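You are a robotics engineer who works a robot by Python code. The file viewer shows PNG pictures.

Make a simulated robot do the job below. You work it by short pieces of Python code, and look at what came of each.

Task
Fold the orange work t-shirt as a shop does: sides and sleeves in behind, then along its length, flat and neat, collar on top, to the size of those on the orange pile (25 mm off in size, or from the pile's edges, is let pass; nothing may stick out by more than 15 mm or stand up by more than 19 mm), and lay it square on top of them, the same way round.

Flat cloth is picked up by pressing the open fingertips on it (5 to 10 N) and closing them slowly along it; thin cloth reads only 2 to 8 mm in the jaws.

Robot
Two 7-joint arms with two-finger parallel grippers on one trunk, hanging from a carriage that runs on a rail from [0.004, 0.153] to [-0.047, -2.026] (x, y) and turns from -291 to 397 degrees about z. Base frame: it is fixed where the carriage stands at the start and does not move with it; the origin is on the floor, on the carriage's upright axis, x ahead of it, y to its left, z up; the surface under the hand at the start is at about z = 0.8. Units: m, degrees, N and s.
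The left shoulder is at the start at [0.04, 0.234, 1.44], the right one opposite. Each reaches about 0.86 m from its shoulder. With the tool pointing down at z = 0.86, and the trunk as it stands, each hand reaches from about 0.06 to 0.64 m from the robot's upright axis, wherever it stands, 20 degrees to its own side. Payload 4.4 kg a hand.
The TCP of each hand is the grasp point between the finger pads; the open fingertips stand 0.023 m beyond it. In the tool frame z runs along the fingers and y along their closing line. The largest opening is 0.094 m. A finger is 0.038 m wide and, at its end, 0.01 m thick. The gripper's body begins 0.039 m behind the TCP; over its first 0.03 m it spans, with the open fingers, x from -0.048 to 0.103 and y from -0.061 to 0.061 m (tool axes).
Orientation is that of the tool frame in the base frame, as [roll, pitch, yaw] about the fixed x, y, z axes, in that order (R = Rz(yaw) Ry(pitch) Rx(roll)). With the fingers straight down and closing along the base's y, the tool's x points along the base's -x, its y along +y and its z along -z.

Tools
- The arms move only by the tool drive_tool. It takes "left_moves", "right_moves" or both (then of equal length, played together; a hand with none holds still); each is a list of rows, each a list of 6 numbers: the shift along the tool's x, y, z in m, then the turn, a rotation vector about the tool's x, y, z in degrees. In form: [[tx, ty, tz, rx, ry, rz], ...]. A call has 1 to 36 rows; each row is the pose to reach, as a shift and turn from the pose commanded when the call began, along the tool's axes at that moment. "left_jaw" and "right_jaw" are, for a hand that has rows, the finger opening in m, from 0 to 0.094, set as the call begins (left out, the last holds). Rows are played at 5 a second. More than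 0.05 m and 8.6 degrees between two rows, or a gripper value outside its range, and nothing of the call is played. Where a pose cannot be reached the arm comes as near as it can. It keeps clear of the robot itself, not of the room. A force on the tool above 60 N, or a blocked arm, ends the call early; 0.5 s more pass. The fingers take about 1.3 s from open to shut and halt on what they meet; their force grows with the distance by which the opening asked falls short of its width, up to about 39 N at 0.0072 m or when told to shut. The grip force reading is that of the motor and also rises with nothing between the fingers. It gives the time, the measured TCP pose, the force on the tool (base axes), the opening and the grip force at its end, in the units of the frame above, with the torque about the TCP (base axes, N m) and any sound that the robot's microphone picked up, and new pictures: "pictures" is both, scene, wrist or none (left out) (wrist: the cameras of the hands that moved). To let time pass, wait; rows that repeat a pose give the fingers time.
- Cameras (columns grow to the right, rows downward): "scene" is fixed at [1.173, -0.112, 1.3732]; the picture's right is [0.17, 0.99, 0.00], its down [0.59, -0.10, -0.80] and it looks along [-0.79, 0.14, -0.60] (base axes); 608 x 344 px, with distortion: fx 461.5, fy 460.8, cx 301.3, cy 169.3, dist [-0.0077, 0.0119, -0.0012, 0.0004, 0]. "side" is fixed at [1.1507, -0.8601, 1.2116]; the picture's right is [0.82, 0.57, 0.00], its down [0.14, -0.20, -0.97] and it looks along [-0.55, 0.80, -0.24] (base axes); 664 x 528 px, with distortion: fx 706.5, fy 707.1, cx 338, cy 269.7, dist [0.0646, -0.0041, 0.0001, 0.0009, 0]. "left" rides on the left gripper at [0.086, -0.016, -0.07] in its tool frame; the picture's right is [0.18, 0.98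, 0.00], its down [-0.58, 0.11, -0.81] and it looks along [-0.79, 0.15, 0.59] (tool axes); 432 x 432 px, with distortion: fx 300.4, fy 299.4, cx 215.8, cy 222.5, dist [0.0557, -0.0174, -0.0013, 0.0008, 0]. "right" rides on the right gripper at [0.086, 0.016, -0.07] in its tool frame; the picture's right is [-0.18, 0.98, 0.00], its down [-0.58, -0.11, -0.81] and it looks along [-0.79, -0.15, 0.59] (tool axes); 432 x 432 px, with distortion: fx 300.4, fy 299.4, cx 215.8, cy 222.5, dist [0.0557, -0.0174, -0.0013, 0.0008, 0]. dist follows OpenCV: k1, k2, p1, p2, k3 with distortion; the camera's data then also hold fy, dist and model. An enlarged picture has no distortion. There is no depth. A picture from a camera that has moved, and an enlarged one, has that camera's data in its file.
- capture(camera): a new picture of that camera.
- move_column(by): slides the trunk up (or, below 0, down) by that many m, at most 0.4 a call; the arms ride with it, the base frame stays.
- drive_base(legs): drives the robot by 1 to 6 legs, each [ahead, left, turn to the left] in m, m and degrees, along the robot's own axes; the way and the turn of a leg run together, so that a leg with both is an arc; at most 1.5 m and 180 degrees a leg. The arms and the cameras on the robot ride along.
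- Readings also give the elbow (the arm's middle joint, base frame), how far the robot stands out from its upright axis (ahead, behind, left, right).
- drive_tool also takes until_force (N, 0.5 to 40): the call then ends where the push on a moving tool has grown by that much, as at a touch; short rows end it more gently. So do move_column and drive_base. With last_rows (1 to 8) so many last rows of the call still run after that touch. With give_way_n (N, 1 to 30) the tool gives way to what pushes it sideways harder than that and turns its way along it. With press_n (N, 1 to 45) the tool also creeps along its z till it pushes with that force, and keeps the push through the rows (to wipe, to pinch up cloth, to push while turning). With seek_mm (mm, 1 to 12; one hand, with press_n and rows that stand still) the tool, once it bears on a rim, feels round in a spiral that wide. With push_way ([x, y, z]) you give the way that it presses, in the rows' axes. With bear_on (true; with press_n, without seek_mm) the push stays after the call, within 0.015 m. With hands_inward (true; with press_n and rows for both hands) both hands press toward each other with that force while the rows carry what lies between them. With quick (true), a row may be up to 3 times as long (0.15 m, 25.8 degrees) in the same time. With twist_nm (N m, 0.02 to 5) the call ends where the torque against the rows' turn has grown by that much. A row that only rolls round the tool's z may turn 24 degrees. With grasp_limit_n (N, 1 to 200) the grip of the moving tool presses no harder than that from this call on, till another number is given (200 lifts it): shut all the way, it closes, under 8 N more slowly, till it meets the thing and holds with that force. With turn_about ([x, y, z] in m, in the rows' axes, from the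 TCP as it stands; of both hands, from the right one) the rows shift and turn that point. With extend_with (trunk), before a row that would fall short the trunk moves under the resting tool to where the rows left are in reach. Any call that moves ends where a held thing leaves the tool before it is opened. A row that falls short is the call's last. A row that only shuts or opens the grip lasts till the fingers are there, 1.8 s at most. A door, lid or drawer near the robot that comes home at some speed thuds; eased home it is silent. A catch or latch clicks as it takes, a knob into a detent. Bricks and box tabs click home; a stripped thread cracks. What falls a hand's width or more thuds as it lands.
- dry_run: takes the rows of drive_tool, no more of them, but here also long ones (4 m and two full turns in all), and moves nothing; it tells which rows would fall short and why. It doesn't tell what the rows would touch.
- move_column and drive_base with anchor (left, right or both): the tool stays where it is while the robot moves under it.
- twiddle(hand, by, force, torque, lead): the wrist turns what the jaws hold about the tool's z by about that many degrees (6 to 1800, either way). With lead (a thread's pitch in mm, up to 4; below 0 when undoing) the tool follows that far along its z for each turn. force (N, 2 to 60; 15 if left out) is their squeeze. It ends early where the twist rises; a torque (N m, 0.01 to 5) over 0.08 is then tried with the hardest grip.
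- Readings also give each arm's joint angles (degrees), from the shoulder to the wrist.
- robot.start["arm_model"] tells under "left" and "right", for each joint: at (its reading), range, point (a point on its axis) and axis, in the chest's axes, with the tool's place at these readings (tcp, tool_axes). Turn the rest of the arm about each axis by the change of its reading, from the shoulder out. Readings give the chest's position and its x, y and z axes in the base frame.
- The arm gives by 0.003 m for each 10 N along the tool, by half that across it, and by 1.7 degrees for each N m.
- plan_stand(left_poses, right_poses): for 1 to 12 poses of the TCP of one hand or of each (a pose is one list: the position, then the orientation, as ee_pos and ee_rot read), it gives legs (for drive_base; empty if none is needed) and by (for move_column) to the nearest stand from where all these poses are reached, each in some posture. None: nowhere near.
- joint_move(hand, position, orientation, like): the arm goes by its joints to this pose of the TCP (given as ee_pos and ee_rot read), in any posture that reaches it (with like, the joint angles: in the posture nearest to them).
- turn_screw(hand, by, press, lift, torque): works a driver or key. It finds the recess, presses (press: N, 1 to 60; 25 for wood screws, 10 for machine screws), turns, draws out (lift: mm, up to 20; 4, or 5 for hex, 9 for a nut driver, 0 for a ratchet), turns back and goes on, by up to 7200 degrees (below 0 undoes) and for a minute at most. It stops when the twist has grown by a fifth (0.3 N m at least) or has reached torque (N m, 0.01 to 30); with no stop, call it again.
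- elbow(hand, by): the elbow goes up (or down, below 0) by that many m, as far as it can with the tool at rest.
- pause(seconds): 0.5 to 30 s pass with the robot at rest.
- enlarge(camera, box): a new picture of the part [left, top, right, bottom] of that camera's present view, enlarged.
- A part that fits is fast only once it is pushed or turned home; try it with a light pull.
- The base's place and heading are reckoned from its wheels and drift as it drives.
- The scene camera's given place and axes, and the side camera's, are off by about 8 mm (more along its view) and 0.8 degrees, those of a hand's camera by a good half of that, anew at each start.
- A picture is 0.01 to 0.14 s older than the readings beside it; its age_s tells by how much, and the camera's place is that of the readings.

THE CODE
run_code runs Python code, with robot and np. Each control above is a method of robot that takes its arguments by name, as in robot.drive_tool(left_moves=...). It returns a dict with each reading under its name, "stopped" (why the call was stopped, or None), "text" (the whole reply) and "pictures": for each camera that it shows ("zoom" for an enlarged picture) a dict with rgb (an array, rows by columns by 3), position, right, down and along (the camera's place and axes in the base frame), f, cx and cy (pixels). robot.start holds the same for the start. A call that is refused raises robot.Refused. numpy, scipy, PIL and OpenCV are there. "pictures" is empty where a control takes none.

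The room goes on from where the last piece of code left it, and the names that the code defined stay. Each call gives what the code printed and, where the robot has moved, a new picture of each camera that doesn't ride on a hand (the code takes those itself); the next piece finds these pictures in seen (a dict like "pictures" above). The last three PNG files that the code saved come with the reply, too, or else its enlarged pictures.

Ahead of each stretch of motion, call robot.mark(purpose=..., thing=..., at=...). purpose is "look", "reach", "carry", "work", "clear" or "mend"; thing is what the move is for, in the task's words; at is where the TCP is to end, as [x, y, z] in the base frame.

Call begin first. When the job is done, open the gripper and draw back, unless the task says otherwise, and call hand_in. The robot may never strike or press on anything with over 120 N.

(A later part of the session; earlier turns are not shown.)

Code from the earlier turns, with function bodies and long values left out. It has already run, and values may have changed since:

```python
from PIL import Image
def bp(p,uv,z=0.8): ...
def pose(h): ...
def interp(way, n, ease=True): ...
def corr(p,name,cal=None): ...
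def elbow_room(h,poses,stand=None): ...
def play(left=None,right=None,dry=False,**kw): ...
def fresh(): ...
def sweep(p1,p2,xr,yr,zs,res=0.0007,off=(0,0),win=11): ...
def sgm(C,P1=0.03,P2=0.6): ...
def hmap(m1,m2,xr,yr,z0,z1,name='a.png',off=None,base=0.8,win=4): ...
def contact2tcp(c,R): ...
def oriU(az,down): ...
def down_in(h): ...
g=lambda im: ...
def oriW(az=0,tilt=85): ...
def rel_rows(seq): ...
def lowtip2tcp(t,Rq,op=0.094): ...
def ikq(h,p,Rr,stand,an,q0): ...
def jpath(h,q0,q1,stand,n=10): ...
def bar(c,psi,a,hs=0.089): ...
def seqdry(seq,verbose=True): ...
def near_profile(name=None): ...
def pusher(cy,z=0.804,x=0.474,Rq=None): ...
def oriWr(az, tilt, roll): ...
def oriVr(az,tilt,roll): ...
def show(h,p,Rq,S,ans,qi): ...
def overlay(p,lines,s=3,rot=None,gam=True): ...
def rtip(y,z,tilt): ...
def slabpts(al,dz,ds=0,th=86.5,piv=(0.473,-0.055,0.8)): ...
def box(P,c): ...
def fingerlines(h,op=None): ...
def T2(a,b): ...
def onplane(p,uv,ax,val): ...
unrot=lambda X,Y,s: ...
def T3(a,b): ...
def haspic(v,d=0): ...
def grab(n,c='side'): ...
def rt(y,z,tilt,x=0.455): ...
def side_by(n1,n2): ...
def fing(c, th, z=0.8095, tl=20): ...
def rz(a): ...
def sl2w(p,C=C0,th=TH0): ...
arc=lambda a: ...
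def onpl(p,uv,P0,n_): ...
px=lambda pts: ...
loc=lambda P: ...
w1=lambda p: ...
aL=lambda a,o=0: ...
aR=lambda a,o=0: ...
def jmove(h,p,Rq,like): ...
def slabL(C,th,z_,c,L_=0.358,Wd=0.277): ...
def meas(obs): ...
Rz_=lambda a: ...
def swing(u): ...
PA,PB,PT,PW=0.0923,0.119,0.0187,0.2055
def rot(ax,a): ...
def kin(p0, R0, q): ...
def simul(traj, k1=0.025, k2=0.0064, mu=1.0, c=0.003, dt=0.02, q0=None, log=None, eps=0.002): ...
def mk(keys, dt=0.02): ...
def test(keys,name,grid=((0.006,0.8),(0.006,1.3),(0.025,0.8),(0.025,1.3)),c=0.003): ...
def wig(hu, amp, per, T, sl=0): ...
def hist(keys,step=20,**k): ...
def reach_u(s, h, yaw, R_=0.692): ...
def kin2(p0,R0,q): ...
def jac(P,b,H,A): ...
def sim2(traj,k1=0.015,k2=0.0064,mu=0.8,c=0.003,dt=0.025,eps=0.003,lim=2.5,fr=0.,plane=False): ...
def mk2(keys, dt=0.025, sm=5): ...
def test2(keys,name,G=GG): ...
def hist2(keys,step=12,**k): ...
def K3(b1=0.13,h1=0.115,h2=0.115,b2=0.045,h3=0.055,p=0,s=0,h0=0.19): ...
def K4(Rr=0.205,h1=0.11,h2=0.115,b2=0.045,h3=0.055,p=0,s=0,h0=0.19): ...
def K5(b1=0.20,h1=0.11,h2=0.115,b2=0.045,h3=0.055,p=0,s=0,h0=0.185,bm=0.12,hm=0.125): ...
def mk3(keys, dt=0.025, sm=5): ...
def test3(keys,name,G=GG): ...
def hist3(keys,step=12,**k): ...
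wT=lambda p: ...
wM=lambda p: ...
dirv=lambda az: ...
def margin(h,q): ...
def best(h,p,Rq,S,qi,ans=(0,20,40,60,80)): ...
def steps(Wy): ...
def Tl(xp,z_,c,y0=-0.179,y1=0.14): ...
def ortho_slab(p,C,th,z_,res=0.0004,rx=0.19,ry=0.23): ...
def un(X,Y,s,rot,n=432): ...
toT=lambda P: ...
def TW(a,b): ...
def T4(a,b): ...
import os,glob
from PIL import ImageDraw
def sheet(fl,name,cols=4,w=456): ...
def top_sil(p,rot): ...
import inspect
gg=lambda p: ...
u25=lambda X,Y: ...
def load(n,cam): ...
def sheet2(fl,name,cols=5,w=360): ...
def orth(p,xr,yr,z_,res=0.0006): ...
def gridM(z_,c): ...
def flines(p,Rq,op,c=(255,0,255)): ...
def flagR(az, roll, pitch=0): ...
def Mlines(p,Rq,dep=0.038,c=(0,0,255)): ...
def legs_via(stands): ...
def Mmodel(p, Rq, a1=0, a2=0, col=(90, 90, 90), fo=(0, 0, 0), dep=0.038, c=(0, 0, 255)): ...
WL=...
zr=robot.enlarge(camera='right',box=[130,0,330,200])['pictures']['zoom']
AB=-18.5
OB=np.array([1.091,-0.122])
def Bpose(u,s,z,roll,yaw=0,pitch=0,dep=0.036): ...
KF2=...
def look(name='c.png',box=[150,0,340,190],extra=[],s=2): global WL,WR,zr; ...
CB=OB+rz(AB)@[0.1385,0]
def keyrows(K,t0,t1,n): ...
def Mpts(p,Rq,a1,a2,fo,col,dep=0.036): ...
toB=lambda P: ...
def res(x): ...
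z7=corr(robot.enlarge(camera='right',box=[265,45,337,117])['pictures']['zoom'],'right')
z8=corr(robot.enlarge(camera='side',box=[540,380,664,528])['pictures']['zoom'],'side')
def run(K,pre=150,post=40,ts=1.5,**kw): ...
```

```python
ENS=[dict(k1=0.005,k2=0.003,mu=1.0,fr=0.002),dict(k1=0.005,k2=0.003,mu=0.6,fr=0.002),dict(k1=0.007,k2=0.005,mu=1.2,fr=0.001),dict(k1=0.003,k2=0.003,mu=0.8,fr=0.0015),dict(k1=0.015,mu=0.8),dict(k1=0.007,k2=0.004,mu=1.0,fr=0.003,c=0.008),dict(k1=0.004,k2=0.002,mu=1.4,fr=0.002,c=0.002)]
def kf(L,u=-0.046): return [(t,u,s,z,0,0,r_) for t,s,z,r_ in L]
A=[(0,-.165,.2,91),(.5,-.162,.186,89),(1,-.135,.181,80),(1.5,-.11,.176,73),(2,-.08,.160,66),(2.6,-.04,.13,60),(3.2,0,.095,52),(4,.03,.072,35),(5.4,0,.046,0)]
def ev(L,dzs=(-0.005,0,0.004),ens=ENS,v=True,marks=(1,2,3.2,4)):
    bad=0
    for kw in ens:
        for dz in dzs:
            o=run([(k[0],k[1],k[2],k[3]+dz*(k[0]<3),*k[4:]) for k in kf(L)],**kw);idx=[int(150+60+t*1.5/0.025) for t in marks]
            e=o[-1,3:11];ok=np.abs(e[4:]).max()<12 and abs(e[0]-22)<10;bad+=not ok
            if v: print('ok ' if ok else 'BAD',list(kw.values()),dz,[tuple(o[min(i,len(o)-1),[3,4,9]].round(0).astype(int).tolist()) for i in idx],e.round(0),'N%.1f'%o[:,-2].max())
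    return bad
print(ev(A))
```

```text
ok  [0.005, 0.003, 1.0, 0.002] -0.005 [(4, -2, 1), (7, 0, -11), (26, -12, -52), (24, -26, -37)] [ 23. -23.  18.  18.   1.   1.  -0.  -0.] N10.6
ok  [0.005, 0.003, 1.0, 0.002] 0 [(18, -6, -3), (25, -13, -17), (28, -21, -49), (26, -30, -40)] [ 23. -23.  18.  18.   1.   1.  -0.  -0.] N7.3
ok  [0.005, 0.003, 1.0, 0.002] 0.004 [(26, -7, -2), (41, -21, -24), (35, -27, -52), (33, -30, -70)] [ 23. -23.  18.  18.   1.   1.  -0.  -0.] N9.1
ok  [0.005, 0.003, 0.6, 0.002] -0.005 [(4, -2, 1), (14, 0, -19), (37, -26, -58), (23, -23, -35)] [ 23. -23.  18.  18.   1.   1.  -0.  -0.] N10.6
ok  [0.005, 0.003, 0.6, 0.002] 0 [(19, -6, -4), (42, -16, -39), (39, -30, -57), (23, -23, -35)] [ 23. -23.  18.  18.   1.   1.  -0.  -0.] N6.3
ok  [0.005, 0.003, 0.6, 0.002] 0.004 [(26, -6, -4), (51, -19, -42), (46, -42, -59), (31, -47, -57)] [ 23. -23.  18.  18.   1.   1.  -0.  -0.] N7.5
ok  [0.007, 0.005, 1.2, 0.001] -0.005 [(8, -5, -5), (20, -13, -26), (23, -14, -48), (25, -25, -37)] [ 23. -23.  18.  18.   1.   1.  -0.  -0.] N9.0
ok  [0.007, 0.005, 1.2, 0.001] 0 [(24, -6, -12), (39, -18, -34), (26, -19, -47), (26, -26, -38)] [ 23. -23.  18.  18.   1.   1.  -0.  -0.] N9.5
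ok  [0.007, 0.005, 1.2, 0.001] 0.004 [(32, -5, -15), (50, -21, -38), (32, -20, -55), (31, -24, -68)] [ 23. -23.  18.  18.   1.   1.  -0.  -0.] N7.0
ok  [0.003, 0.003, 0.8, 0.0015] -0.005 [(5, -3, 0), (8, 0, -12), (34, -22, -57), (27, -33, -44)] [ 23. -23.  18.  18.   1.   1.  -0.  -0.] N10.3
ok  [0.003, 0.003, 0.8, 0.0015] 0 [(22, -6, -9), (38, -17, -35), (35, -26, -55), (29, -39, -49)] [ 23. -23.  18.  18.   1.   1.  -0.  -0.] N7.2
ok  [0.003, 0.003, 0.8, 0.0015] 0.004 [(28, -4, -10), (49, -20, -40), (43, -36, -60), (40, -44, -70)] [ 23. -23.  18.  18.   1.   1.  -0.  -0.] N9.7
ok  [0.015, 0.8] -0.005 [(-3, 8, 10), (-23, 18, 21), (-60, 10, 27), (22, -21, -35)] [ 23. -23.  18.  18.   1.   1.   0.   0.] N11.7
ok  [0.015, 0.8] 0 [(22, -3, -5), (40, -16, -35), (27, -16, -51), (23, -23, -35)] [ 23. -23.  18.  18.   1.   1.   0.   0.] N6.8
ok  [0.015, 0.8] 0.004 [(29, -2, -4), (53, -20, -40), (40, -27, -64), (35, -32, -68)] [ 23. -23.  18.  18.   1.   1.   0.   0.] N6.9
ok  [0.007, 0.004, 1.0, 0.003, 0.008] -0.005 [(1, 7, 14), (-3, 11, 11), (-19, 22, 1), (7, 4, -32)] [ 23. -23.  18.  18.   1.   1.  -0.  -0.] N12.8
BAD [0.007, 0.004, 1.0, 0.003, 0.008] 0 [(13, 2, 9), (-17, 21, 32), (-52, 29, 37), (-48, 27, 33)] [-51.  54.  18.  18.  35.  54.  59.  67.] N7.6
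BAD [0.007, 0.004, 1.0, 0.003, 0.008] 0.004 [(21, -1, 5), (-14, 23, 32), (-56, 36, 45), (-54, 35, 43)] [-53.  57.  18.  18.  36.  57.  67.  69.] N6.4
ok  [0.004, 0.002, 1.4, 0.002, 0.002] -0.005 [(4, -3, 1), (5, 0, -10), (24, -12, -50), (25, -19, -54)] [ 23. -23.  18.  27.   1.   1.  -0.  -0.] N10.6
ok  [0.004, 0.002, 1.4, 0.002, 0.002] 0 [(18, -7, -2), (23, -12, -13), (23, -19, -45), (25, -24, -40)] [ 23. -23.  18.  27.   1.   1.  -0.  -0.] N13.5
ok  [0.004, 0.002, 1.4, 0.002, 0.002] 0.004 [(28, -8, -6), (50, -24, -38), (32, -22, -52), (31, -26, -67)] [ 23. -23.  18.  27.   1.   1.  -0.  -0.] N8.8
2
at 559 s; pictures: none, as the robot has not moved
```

```python
def failpath(r0): return [(0,-.15,.2,r0),(.4,-.15,.172,r0),(1.2,-.08,.156,80),(2.0,-.02,.117,65),(2.6,-.02,.117,65)]
FS=[]
for kw in ENS+[dict(k1=0.004,k2=0.003,mu=1.0,fr=0.003),dict(k1=0.002,k2=0.002,mu=1.0,fr=0.002,c=0.006),dict(k1=0.003,k2=0.004,mu=1.2,fr=0.004)]:
    for r0 in(90,90.5,91,91.5,92):
        o=run(kf(failpath(r0)),**kw);e=o[-1,3:11]
        if e[0]+e[1]*0.5<-40: FS.append((kw,r0));print(kw,r0,e.round(0))
```

```text
{'k1': 0.005, 'k2': 0.003, 'mu': 1.0, 'fr': 0.002} 91 [-41. -39. -24.  70. -16.  70.  16.  70.]
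{'k1': 0.005, 'k2': 0.003, 'mu': 1.0, 'fr': 0.002} 91.5 [-49. -70. -24.  70. -13.  70.  19.  70.]
{'k1': 0.005, 'k2': 0.003, 'mu': 0.6, 'fr': 0.002} 91 [-39. -46. -32.  70. -40.  70.  17.  70.]
{'k1': 0.005, 'k2': 0.003, 'mu': 0.6, 'fr': 0.002} 91.5 [-51. -70. -32.  70. -13.  70.  21.  70.]
{'k1': 0.003, 'k2': 0.003, 'mu': 0.8, 'fr': 0.0015} 91 [-36. -71. -32.  70. -21.  70.  16.  70.]
{'k1': 0.007, 'k2': 0.004, 'mu': 1.0, 'fr': 0.003, 'c': 0.008} 92 [-58.   5. -18.  70.  -7.  70.  30.  70.]
{'k1': 0.004, 'k2': 0.002, 'mu': 1.4, 'fr': 0.002, 'c': 0.002} 91 [-47. -45. -22.  70. -13.  70.  17.  70.]
{'k1': 0.004, 'k2': 0.002, 'mu': 1.4, 'fr': 0.002, 'c': 0.002} 91.5 [-61. -53. -22.  70.  -7.  70.  18.  70.]
{'k1': 0.004, 'k2': 0.003, 'mu': 1.0, 'fr': 0.003} 91.5 [-52.   8. -20.  70. -10.  70.  31.  70.]
{'k1': 0.004, 'k2': 0.003, 'mu': 1.0, 'fr': 0.003} 92 [-80.   9. -20.  70.  28.  70.  30.  70.]
{'k1': 0.002, 'k2': 0.002, 'mu': 1.0, 'fr': 0.002, 'c': 0.006} 92 [-61. -29. -22.  70.  -7.  70.  26.  70.]
at 559 s; pictures: none, as the robot has not moved
```

```python
def ev2(L,v=True,marks=None,dzs=(0,)):
    bad=0;marks=marks or [k[0] for k in L[1:-1]]
    for kw,r0 in FS:
      for dz in dzs:
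        LL=failpath(r0)+[(2.6+t,s,z+dz*(z>0.1),r_) for t,s,z,r_ in L]
        o=run(kf(LL),**kw);idx=[int(210+(2.6+t)*60) for t in marks]
        e=o[-1,3:11];ok=np.abs(e[4:]).max()<12 and abs(e[0]-22)<10;bad+=not ok
        if v: print('ok ' if ok else 'BAD',list(kw.values()),r0,[tuple(o[min(i,len(o)-1),[3,4,9]].round(0).astype(int).tolist()) for i in idx],e.round(0),'N%.1f'%o[370:,-2].max())
    return bad
R1=[(1,-.07,.178,65),(2,-.07,.178,65),(2.7,-.03,.15,60),(3.4,.01,.11,52),(4.2,.03,.075,35),(5.5,0,.046,0)]
print(ev2(R1))
R2=[(1,-.09,.185,55),(2,-.09,.185,55),(2.7,-.04,.15,55),(3.4,.01,.11,50),(4.2,.03,.075,35),(5.5,0,.046,0)]
print(ev2(R2))
```

```text
ok  [0.005, 0.003, 1.0, 0.002] 91 [(54, -9, -41), (54, -22, -49), (48, -26, -64), (48, -34, -72)] [ 23. -23.  18.  18.   1.   1.  -0.  -0.] N15.9
ok  [0.005, 0.003, 1.0, 0.002] 91.5 [(59, -10, -44), (55, -19, -51), (51, -28, -68), (51, -35, -73)] [ 23. -23.  18.  18.   1.   1.  -0.  -0.] N17.8
ok  [0.005, 0.003, 0.6, 0.002] 91 [(59, -13, -43), (58, -23, -52), (59, -39, -69), (52, -61, -69)] [ 23. -23.  18.  18.   1.   1.  -0.  -0.] N8.0
ok  [0.005, 0.003, 0.6, 0.002] 91.5 [(61, -13, -44), (59, -21, -54), (61, -41, -71), (54, -66, -71)] [ 23. -23.  18.  18.   1.   1.  -0.  -0.] N8.4
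ok  [0.003, 0.003, 0.8, 0.0015] 91 [(61, -19, -41), (60, -29, -50), (57, -39, -67), (55, -64, -71)] [ 23. -23.  18.  18.   1.   1.  -0.  -0.] N11.3
ok  [0.007, 0.004, 1.0, 0.003, 0.008] 92 [(33, 0, -28), (37, -17, -38), (34, -20, -48), (36, -27, -67)] [ 23. -23.  18.  18.   1.   1.  -0.  -0.] N11.7
BAD [0.004, 0.002, 1.4, 0.002, 0.002] 91 [(58, -8, -45), (59, -22, -52), (50, -25, -69), (51, -24, -79)] [ 33. -70.  60.  31. -28.   6. -42. -39.] N34.8
ok  [0.004, 0.002, 1.4, 0.002, 0.002] 91.5 [(54, -7, -42), (55, -22, -49), (46, -24, -64), (47, -23, -78)] [ 23. -23.  60.  31.   1.   1.  -0.  -0.] N33.3
ok  [0.004, 0.003, 1.0, 0.003] 91.5 [(38, -11, -27), (40, -22, -38), (36, -25, -47), (38, -32, -70)] [ 23. -23.  18.  18.   1.   1.  -0.  -0.] N11.6
BAD [0.004, 0.003, 1.0, 0.003] 92 [(-22, 70, 10), (-38, 71, 14), (-54, 67, 14), (-58, 62, 22)] [-59.  70.  18.  18.  43.  57.  60.  64.] N9.8
ok  [0.002, 0.002, 1.0, 0.002, 0.006] 92 [(46, -5, -37), (50, -22, -46), (47, -29, -59), (48, -38, -72)] [ 23. -23.  18.  18.   1.   1.  -0.  -0.] N13.7
2
ok  [0.005, 0.003, 1.0, 0.002] 91 [(65, -13, -45), (49, -22, -43), (37, -27, -46), (38, -32, -71)] [ 23. -23.  18.  18.   1.   1.  -0.  -0.] N12.8
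ok  [0.005, 0.003, 1.0, 0.002] 91.5 [(67, -10, -50), (51, -18, -47), (39, -22, -50), (39, -30, -71)] [ 23. -23.  18.  18.   1.   1.  -0.  -0.] N11.6
ok  [0.005, 0.003, 0.6, 0.002] 91 [(68, -13, -48), (55, -23, -49), (47, -32, -53), (29, -35, -43)] [ 23. -23.  18.  18.   1.   1.  -0.  -0.] N6.0
ok  [0.005, 0.003, 0.6, 0.002] 91.5 [(69, -10, -51), (56, -19, -51), (50, -37, -54), (39, -59, -58)] [ 23. -23.  18.  18.   1.   1.  -0.  -0.] N6.8
ok  [0.003, 0.003, 0.8, 0.0015] 91 [(70, -19, -46), (52, -25, -44), (42, -30, -48), (38, -53, -54)] [ 23. -23.  18.  18.   1.   1.  -0.  -0.] N8.5
ok  [0.007, 0.004, 1.0, 0.003, 0.008] 92 [(24, -24, 16), (36, -21, -28), (30, -22, -41), (31, -33, -43)] [ 23. -23.  18.  18.   1.   1.  -0.  -0.] N12.7
ok  [0.004, 0.002, 1.4, 0.002, 0.002] 91 [(68, -10, -50), (58, -28, -46), (36, -21, -47), (38, -24, -72)] [ 23. -23.  18.  31.   1.   1.  -0.  -0.] N13.2
ok  [0.004, 0.002, 1.4, 0.002, 0.002] 91.5 [(70, -7, -54), (60, -24, -50), (36, -17, -51), (38, -20, -73)] [ 23. -23.  18.  31.   1.   1.  -0.  -0.] N14.5
BAD [0.004, 0.003, 1.0, 0.003] 91.5 [(21, -23, 26), (-15, 14, 25), (-33, 17, 20), (-37, 18, 24)] [-47.  48.  18.  18.  31.  50.  61.  66.] N12.4
BAD [0.004, 0.003, 1.0, 0.003] 92 [(-7, 56, 13), (-31, 71, 9), (-59, 66, 14), (-56, 67, 13)] [-58.  70.  18.  18.  40.  56.  60.  62.] N11.4
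ok  [0.002, 0.002, 1.0, 0.002, 0.006] 92 [(61, -13, -41), (48, -25, -40), (36, -28, -44), (37, -32, -70)] [ 23. -23.  18.  18.   1.   1.  -0.  -0.] N11.7
2
at 559 s; pictures: none, as the robot has not moved
```

```python
fsd=sorted(glob.glob('pics/*_side.png'))[-16:];print([os.path.basename(f)[:3] for f in fsd])
S_=Image.new('RGB',(4*332,4*264))
for i,f in enumerate(fsd):
    im=Image.open(f).convert('RGB').resize((332,264));ImageDraw.Draw(im).text((4,4),os.path.basename(f)[:3],fill=(0,0,255));S_.paste(im,((i%4)*332,(i//4)*264))
S_.save('a.png')
```

```text
['805', '808', '810', '812', '815', '820', '822', '826', '828', '832', '834', '837', '844', '848', '852', '857']
at 559 s; pictures: a.png
```

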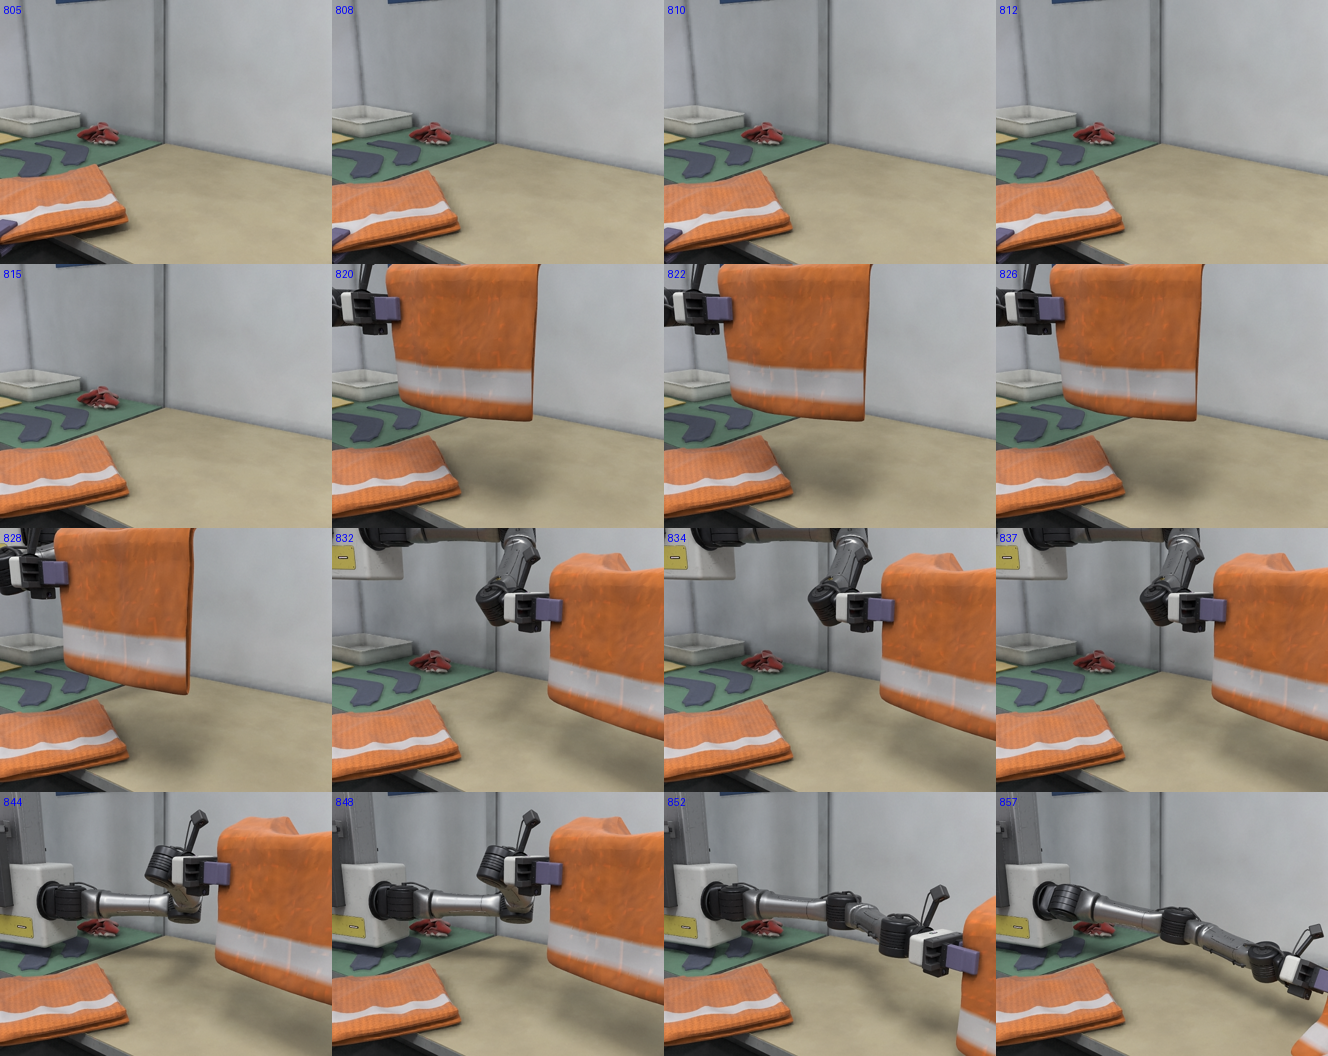

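```python
out=[]
for n_,a1,a2 in(('826',18,5),('828',3,0)):
    p_=corr(load(n_,'side'),'side');im=overlay(p_,Mmodel(np.array([0.62,-0.4185,1.211]),flagR(0,90),a1,a2,(70,70,70),(0,0,0),0.036,(0,255,0)),3);out.append(im[:1080,280:1320])
Image.fromarray(np.hstack(out)).save('a.png')
```

```text
at 559 s; pictures: none, as the robot has not moved
```

View a.png

```text
The path a.png is not an absolute path, it should start with `/`. Maybe you meant /a.png?
```

```python
print([o.shape for o in out],os.getcwd());Image.fromarray(np.hstack(out)).resize((1664,864),Image.LANCZOS).save('b.png')
```

```text
[(1080, 1040, 3), (1080, 1040, 3)] /workdir/runs/start0
at 559 s; pictures: b.png
```

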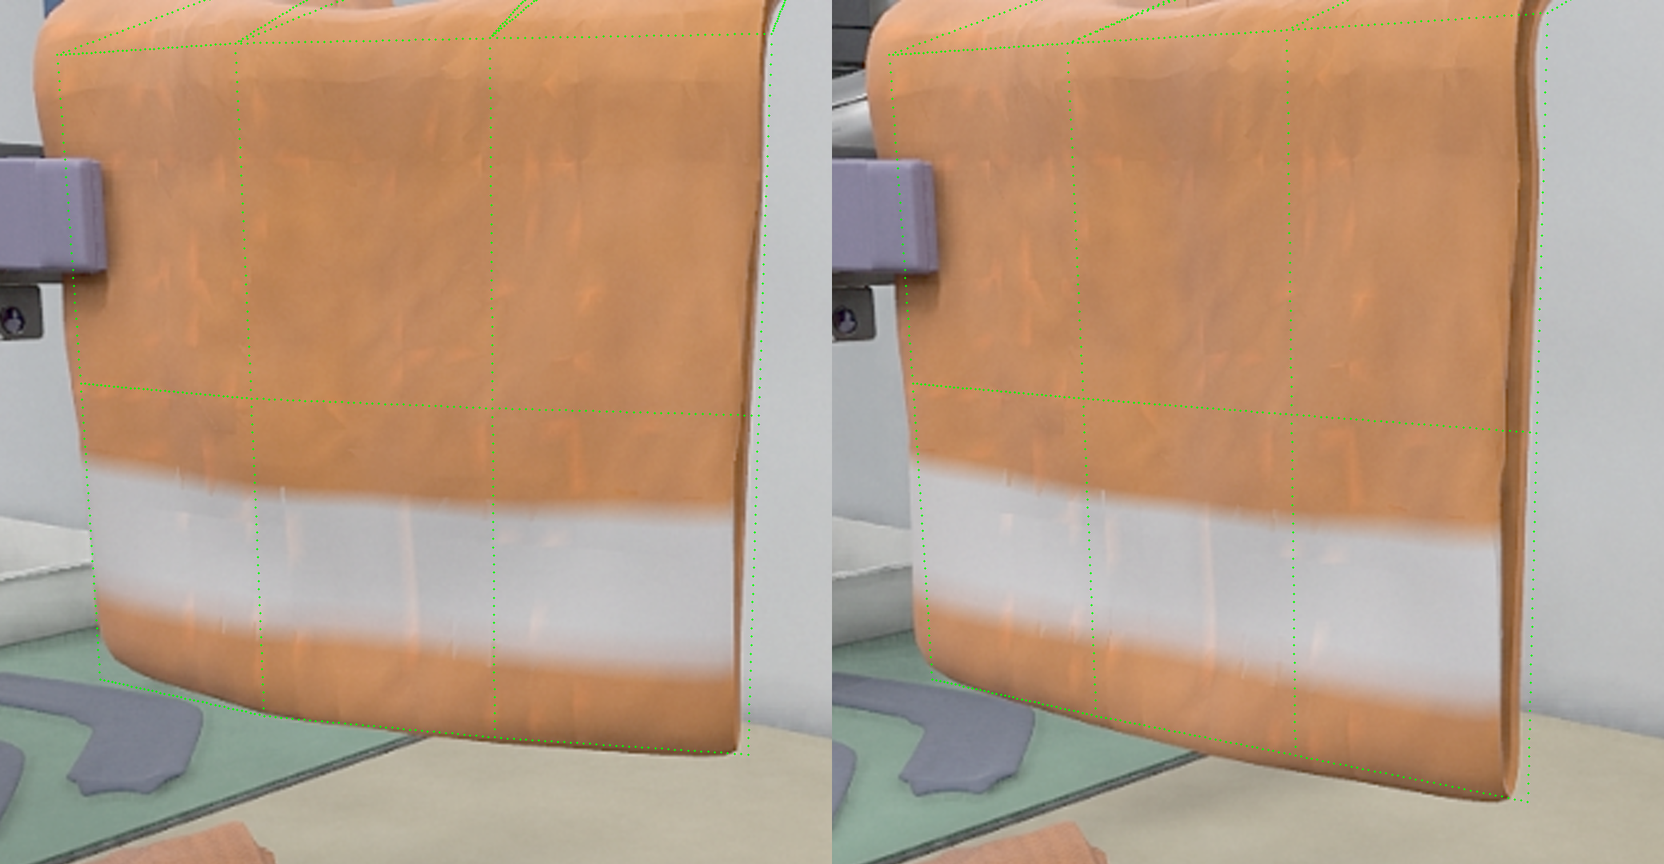

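```python
def ev3(L,v=True,marks=None,dzs=(0,),scen=None):
    bad=0;marks=marks or [k[0] for k in L[1:-1]];Ns=[]
    for kw,r0 in (scen or FS):
      for dz in dzs:
        K=kf(failpath(r0))+[(2.6+t,u,s,z+dz*(z>0.1),0,0,r_) for t,u,s,z,r_ in L]
        o=run(K,**kw);idx=[int(210+(2.6+t)*60) for t in marks]
        e=o[-1,3:11];ok=np.abs(e[4:]).max()<12 and abs(e[0]-22)<10;bad+=not ok;Ns.append(o[370:,-2].max())
        if v: print('ok ' if ok else 'BAD',r0,dz,[tuple(o[min(i,len(o)-1),[3,4,9]].round(0).astype(int).tolist()) for i in idx],e[[0,1,6,7]].round(0),'N%.1f'%Ns[-1])
    return bad,np.mean(Ns)
u0=-0.046
R3=[(.7,u0,-.06,.165,74),(1.3,u0,-.10,.183,82),(1.9,u0,-.15,.183,84),(3,u0,-.15,.183,84),(3.7,u0,-.115,.174,73),(4.3,u0,-.075,.155,66),(4.9,u0,-.035,.125,60),(5.5,-.055,0,.09,52),(6.3,-.06,.03,.068,38),(7.7,-.055,0,.046,0),(8.2,u0,0,.046,0)]
print(ev3(R3,marks=[1.3,3,3.7,4.3,4.9,5.5,6.3],dzs=(-0.003,0.003)))
```

```text
ok  91 -0.003 [(24, -2, -18), (45, -4, -24), (58, -15, -39), (58, -22, -50), (45, -18, -58), (39, -24, -71), (30, -21, -70)] [ 23. -23.  -0.  -0.] N10.3
ok  91 0.003 [(45, -2, -21), (52, 3, -19), (71, -15, -39), (69, -23, -47), (55, -22, -62), (47, -23, -73), (41, -23, -75)] [ 23. -23.  -0.  -0.] N17.9
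ok  91.5 -0.003 [(36, -2, -24), (55, -3, -27), (71, -18, -46), (63, -17, -55), (48, -13, -64), (43, -21, -73), (36, -18, -73)] [ 23. -23.  -0.  -0.] N15.2
ok  91.5 0.003 [(47, -8, -21), (50, 3, -19), (71, -15, -40), (69, -24, -49), (54, -21, -62), (46, -22, -73), (40, -21, -75)] [ 23. -23.  -0.  -0.] N17.7
ok  91 -0.003 [(20, -9, -13), (43, -9, -22), (50, -9, -40), (50, -15, -50), (47, -23, -58), (41, -35, -65), (19, -19, -38)] [ 23. -23.  -0.  -0.] N6.6
ok  91 0.003 [(48, -10, -21), (53, 1, -19), (70, -11, -44), (64, -12, -57), (57, -16, -67), (53, -36, -71), (35, -41, -70)] [ 23. -23.  -0.  -0.] N6.1
ok  91.5 -0.003 [(27, -7, -18), (49, -8, -25), (61, -14, -44), (60, -20, -54), (53, -23, -63), (48, -39, -71), (33, -38, -69)] [ 23. -23.  -0.  -0.] N5.6
ok  91.5 0.003 [(50, -11, -22), (53, 1, -19), (70, -11, -44), (64, -12, -57), (57, -17, -67), (53, -36, -71), (35, -42, -70)] [ 23. -23.  -0.  -0.] N6.3
ok  91 -0.003 [(16, -15, -6), (53, -16, -24), (64, -22, -42), (60, -24, -52), (54, -28, -60), (48, -38, -71), (37, -40, -70)] [ 23. -23.  -0.  -0.] N6.3
ok  91 0.003 [(41, -16, -15), (51, -2, -18), (71, -18, -42), (66, -19, -54), (54, -17, -63), (46, -22, -73), (37, -33, -70)] [ 23. -23.  -0.  -0.] N11.5
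BAD 92 -0.003 [(-6, 24, 5), (13, 0, 14), (-2, 12, 26), (-25, 27, 37), (-48, 34, 43), (-54, 26, 43), (-51, 18, 39)] [-53.  58.  64.  68.] N11.0
BAD 92 0.003 [(9, 20, 3), (28, 6, 4), (2, 19, 32), (-18, 34, 42), (-42, 46, 51), (-60, 45, 59), (-61, 40, 58)] [-58.  65.  70.  69.] N10.9
ok  91 -0.003 [(-12, 41, -5), (25, 11, -18), (29, 7, -22), (39, -15, -40), (34, -18, -49), (27, -14, -56), (20, -11, -61)] [ 23. -23.  -0.  -0.] N10.6
BAD 91 0.003 [(33, 8, -18), (47, 7, -18), (68, -14, -37), (72, -29, -45), (63, -35, -58), (57, -40, -74), (54, -40, -75)] [ 48. -77. -70. -57.] N31.1
ok  91.5 -0.003 [(-2, 30, -10), (25, 17, -20), (27, 13, -22), (38, -10, -39), (33, -14, -50), (26, -12, -58), (20, -9, -64)] [ 23. -23.  -0.  -0.] N10.5
BAD 91.5 0.003 [(38, 9, -21), (51, 9, -20), (72, -13, -38), (73, -26, -44), (65, -33, -56), (58, -37, -73), (55, -38, -78)] [ 51. -80. -71. -70.] N33.9
ok  91.5 -0.003 [(-9, 32, -1), (29, 5, -19), (45, -11, -35), (48, -21, -45), (43, -26, -53), (36, -26, -63), (28, -22, -70)] [ 23. -23.  -0.  -0.] N10.8
ok  91.5 0.003 [(16, 20, -10), (35, 17, -14), (37, 14, -17), (45, -6, -27), (51, -24, -51), (47, -32, -72), (39, -33, -72)] [ 23. -23.  -0.  -0.] N12.2
BAD 92 -0.003 [(-23, 63, 8), (-1, 36, 18), (-8, 34, 28), (-22, 43, 28), (-43, 48, 39), (-68, 44, 46), (-74, 39, 48)] [-57.  65.  69.  69.] N9.3
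BAD 92 0.003 [(-4, 54, 3), (33, 12, -3), (33, 13, -3), (15, 32, 3), (-1, 49, 5), (-8, 53, 0), (-14, 53, -3)] [-28.  73.  13.  21.] N14.1
ok  92 -0.003 [(-8, 31, -2), (20, 22, -19), (21, 21, -21), (23, 6, -31), (28, -10, -48), (27, -13, -59), (20, -11, -59)] [ 23. -23.  -0.  -0.] N10.3
ok  92 0.003 [(11, 23, -6), (34, 18, -15), (37, 15, -17), (48, -10, -28), (48, -21, -50), (44, -28, -71), (36, -28, -72)] [ 23. -23.  -0.  -0.] N10.5
(6, np.float64(12.672016644399458))
at 559 s; pictures: none, as the robot has not moved
```

```python
way=[Bpose(-0.046,-0.045,0.160,73),Bpose(-0.046,-0.09,0.195,84),Bpose(-0.046,-0.16,0.205,90),Bpose(-0.046,-0.235,0.200,90.5)]
Ll_=interp([pose('left')]+way,20);print(steps([pose('left')]+Ll_))
if play(Ll_,None,dry=True):
    robot.mark(purpose='mend',thing='second shirt of the orange pile',at=[float(v) for v in way[-1][0]])
    r=play(Ll_,None)
    look(box=[170,-30,360,160] if False else [170,0,360,190],extra=Mmodel(*pose('left'),col=(70,70,70),dep=0.036,c=(0,255,0))+slabL(CB,AB+90,0.815,(0,0,255)))
```

```text
(np.float64(0.0166), np.float64(2.82))
every row is in reach
stopped: None t 563.3
left [0.9843, -0.3344, 1.0192] [-12.8, -89.8, 173.8] F [-2.6, -0.8, 0.8] open 0.0192 grip 39.3 q [72.2, 90.7, -70.1, 63.9, 2.0, -33.6, -93.4] elb [0.609, -0.043, 1.008]
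right [0.4297, -0.5801, 1.1295] [-103.9, -0.2, -93.0] F [0.0, -0.5, 2.8] open 0.094 grip 0.1 q [112.1, -15.7, -96.7, 50.9, 144.0, -20.3, -120.6] elb [-0.036, -0.47, 1.134]
base [-0.0066, -0.0921, -79.1] chest [-0.0027, -0.0894, 1.0052]
at 563 s; pictures: scene, side, c.png
```

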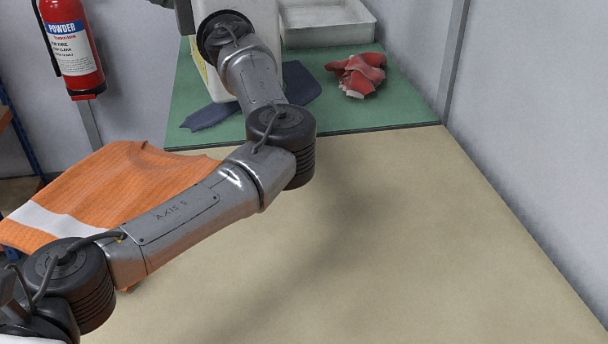

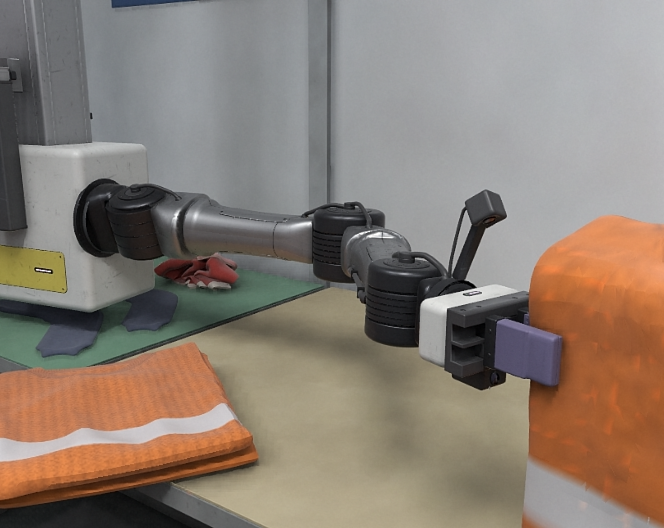

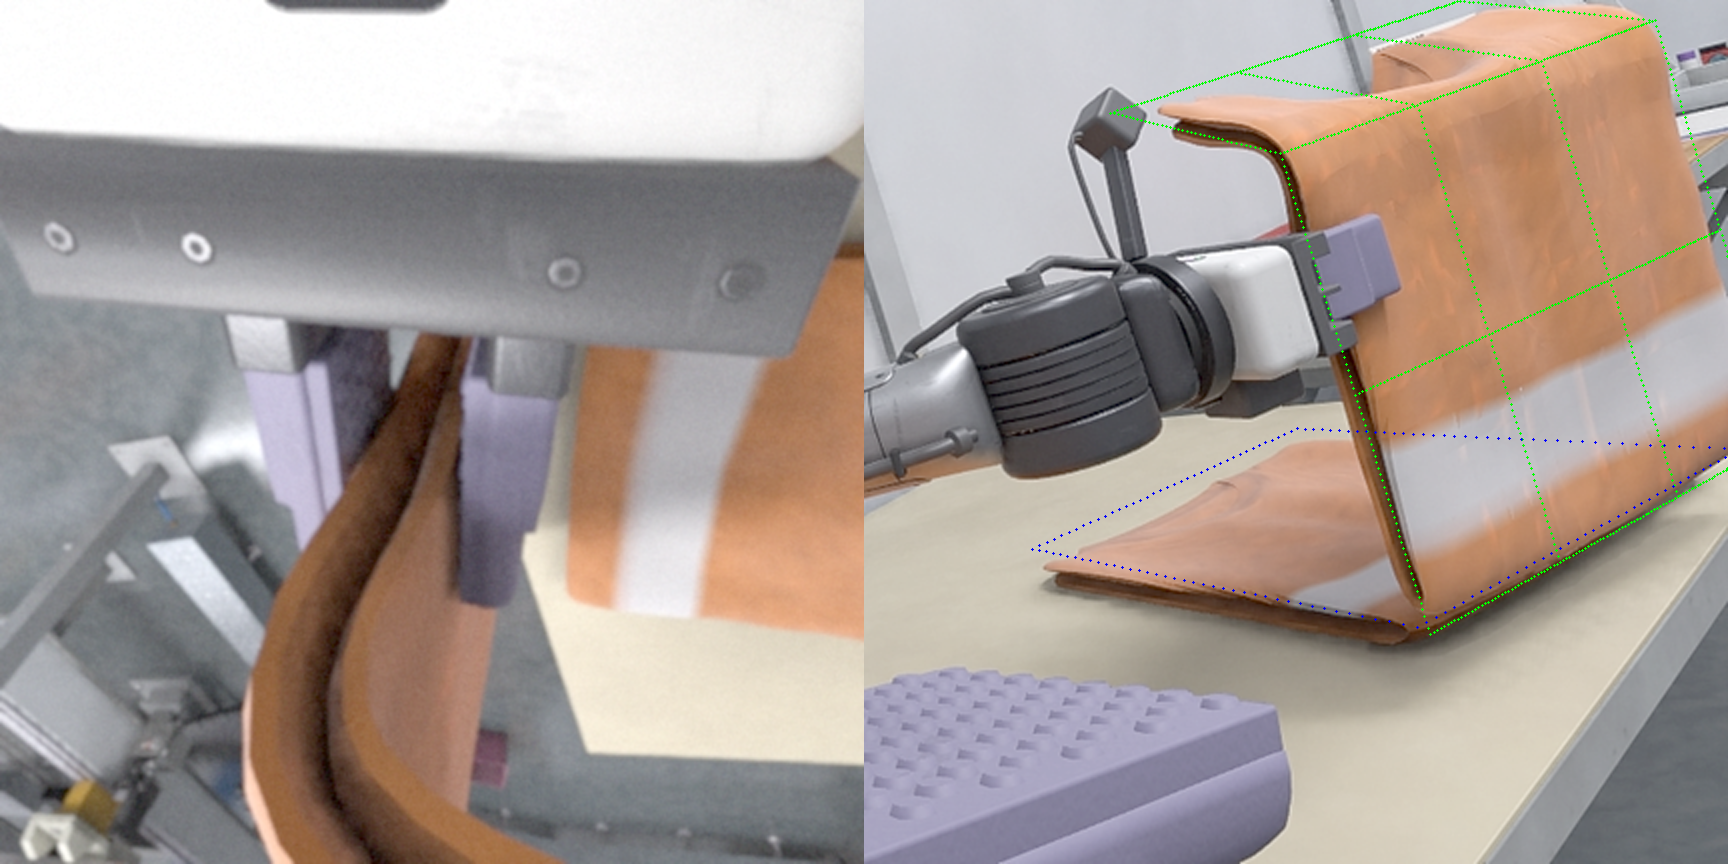

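```python
zl=corr(robot.enlarge(camera='left',box=[0,90,200,290])['pictures']['zoom'],'left')
def gridB(z_=0.812,c=(0,0,255)):
    f=lambda u,s:np.r_[OB+rz(AB)@[u,s],z_]
    return [(f(u,-0.2),f(u,0.2),c) for u in(0,0.27)]+[(f(-0.02,s),f(0.29,s),c) for s in(-0.18,0.18)]
Image.fromarray(overlay(zl,gridB(),2,2)).save('a.png')
cL=corr(WL,'left');ul=lambda X,Y:431-(np.array([X,Y])+.5)/2+.5
for P_ in((585,360),(575,470),(567,560),(572,597),(690,616),(860,637),(850,262)): print(P_,toB(bp(cL,ul(*P_),0.811)[0]))
for P_,z_ in(((1045-864,567),0.815),((1415-864,637),0.81)): print(toB(bp(zr,un(*P_,2,-1),z_)[0]))
```

```text
(585, 360) [ 0.068 -0.187 -0.008]
(575, 470) [ 0.148 -0.182 -0.008]
(567, 560) [ 0.232 -0.177 -0.008]
(572, 597) [ 0.271 -0.169 -0.008]
(690, 616) [ 0.273 -0.086 -0.008]
(860, 637) [ 0.268  0.021 -0.008]
(850, 262) [ 0.006 -0.079 -0.008]
[-0.022  0.131 -0.004]
[-0.002 -0.177 -0.009]
at 563 s; pictures: a.png
```

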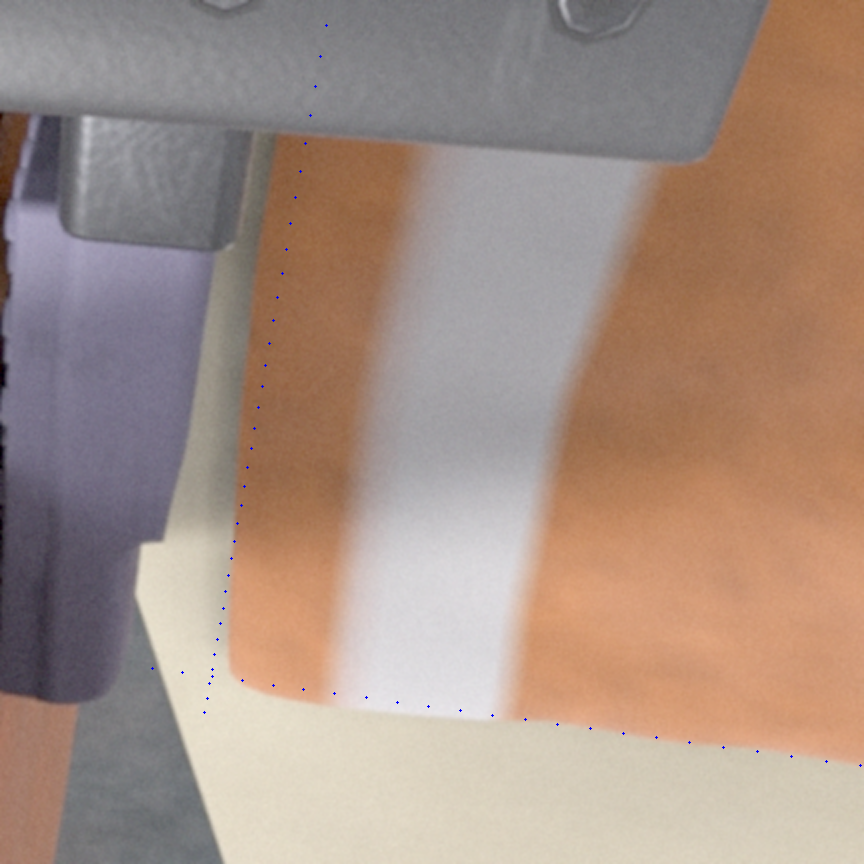

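```python
AB=-15.5;OB=np.array([1.081,-0.130]);CB=OB+rz(AB)@[0.135,0]
print(toB(pose('left')[0]))
uu=-0.043
way=[Bpose(uu,-0.232,0.173,90),Bpose(uu,-0.195,0.172,88.5),Bpose(uu,-0.152,0.165,86)]
Ll_=interp([pose('left')]+way,16);print(steps([pose('left')]+Ll_))
if play(Ll_,None,dry=True):
    robot.mark(purpose='carry',thing='second shirt of the orange pile',at=[float(v) for v in Bpose(uu,0,0.046,0)[0]])
    r=play(Ll_,None);print(toB(pose('left')[0]))
    look(box=[190,0,350,160],extra=Mmodel(*pose('left'),col=(70,70,70),fo=(-16,-16,-16),dep=0.036,c=(0,255,0))+slabL(CB,AB+90,0.815,(0,0,255)))
```

```text
[-0.039 -0.223  0.201]
(np.float64(0.0089), np.float64(0.89))
every row is in reach
stopped: None t 566.9
left [1.0115, -0.2682, 0.9838] [90.3, -86.6, 74.5] F [-2.6, -1.7, -0.8] open 0.0192 grip 38.8 q [66.2, 94.9, -74.0, 60.7, -4.3, -30.6, -75.1] elb [0.605, -0.018, 1.014]
right [0.4298, -0.5801, 1.1295] [-103.9, -0.1, -93.0] F [0.3, -0.8, 3.0] open 0.094 grip 0.1 q [112.1, -15.7, -96.7, 50.9, 144.0, -20.3, -120.6] elb [-0.036, -0.47, 1.134]
base [-0.0066, -0.0921, -79.1] chest [-0.0026, -0.0894, 1.0052]
[-0.03  -0.152  0.165]
at 567 s; pictures: scene, side, c.png
```

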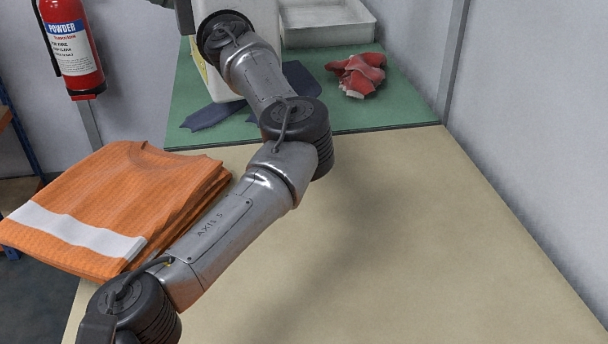

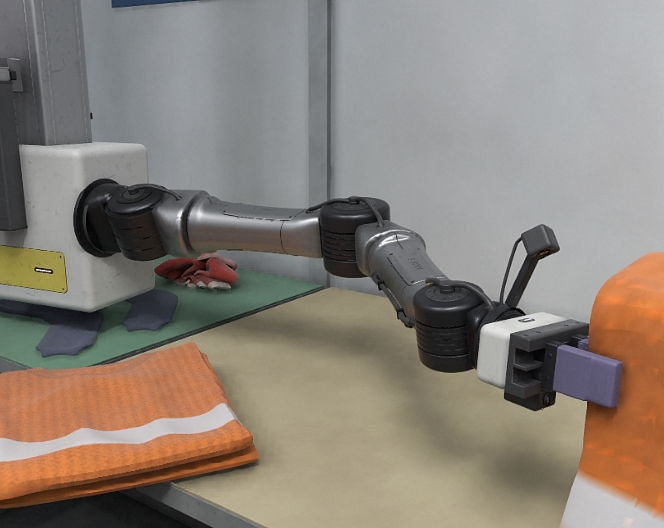

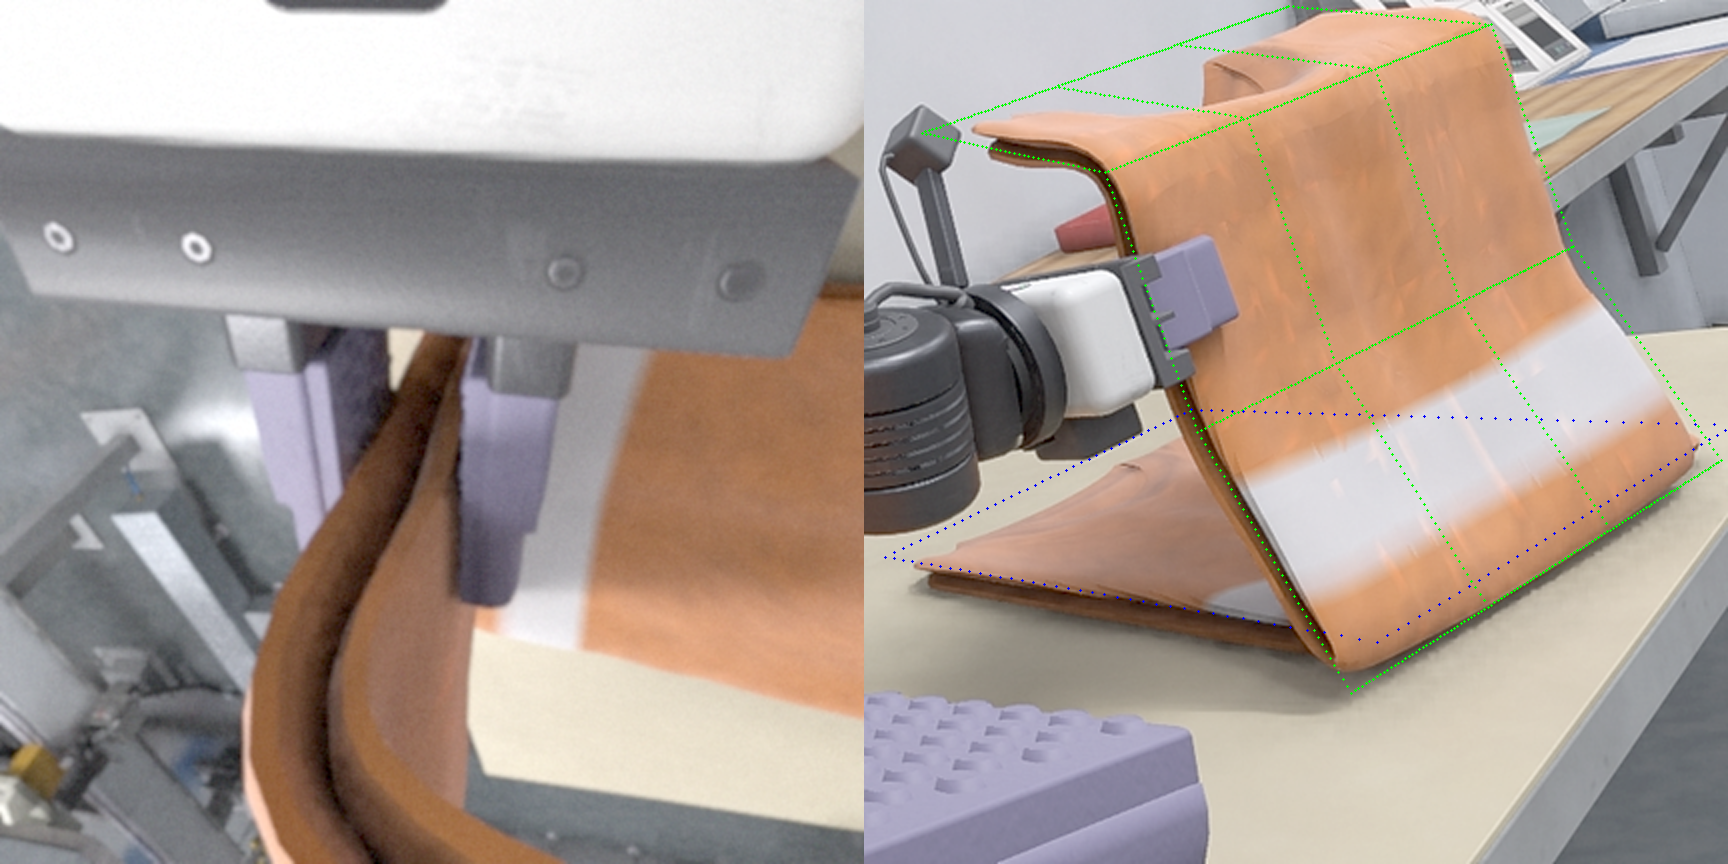

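```python
way=[Bpose(uu,-0.132,0.158,86),Bpose(uu,-0.112,0.147,86),Bpose(uu,-0.091,0.128,85),Bpose(uu,-0.072,0.104,81),Bpose(uu,-0.055,0.085,72)]
Ll_=interp([pose('left')]+way,14);print(steps([pose('left')]+Ll_),elbow_room('left',Ll_))
if play(Ll_,None,dry=True):
    r=play(Ll_,None);print(toB(pose('left')[0]))
    look(box=[200,0,350,150],extra=Mmodel(*pose('left'),col=(70,70,70),fo=(-62,-62,-62),dep=0.036,c=(0,255,0))+slabL(CB,AB+90,0.815,(0,0,255)))
```

```text
(np.float64(0.0142), np.float64(2.22)) reach max 0.656, elbow y max 0.015, z min 0.826
every row is in reach
stopped: None t 570.0
left [1.0372, -0.1754, 0.904] [90.0, -71.9, 74.4] F [-3.0, -3.0, -0.2] open 0.0192 grip 38.8 q [74.0, 97.4, -101.2, 52.5, -32.0, -24.9, -18.2] elb [0.601, 0.002, 1.005]
right [0.4297, -0.5801, 1.1295] [-103.9, -0.1, -93.0] F [0.4, -0.6, 3.1] open 0.094 grip 0.1 q [112.0, -15.7, -96.8, 51.0, 144.0, -20.2, -120.6] elb [-0.036, -0.47, 1.135]
base [-0.0066, -0.0921, -79.1] chest [-0.0026, -0.0894, 1.0062]
[-0.03  -0.055  0.085]
at 570 s; pictures: scene, side, c.png
```

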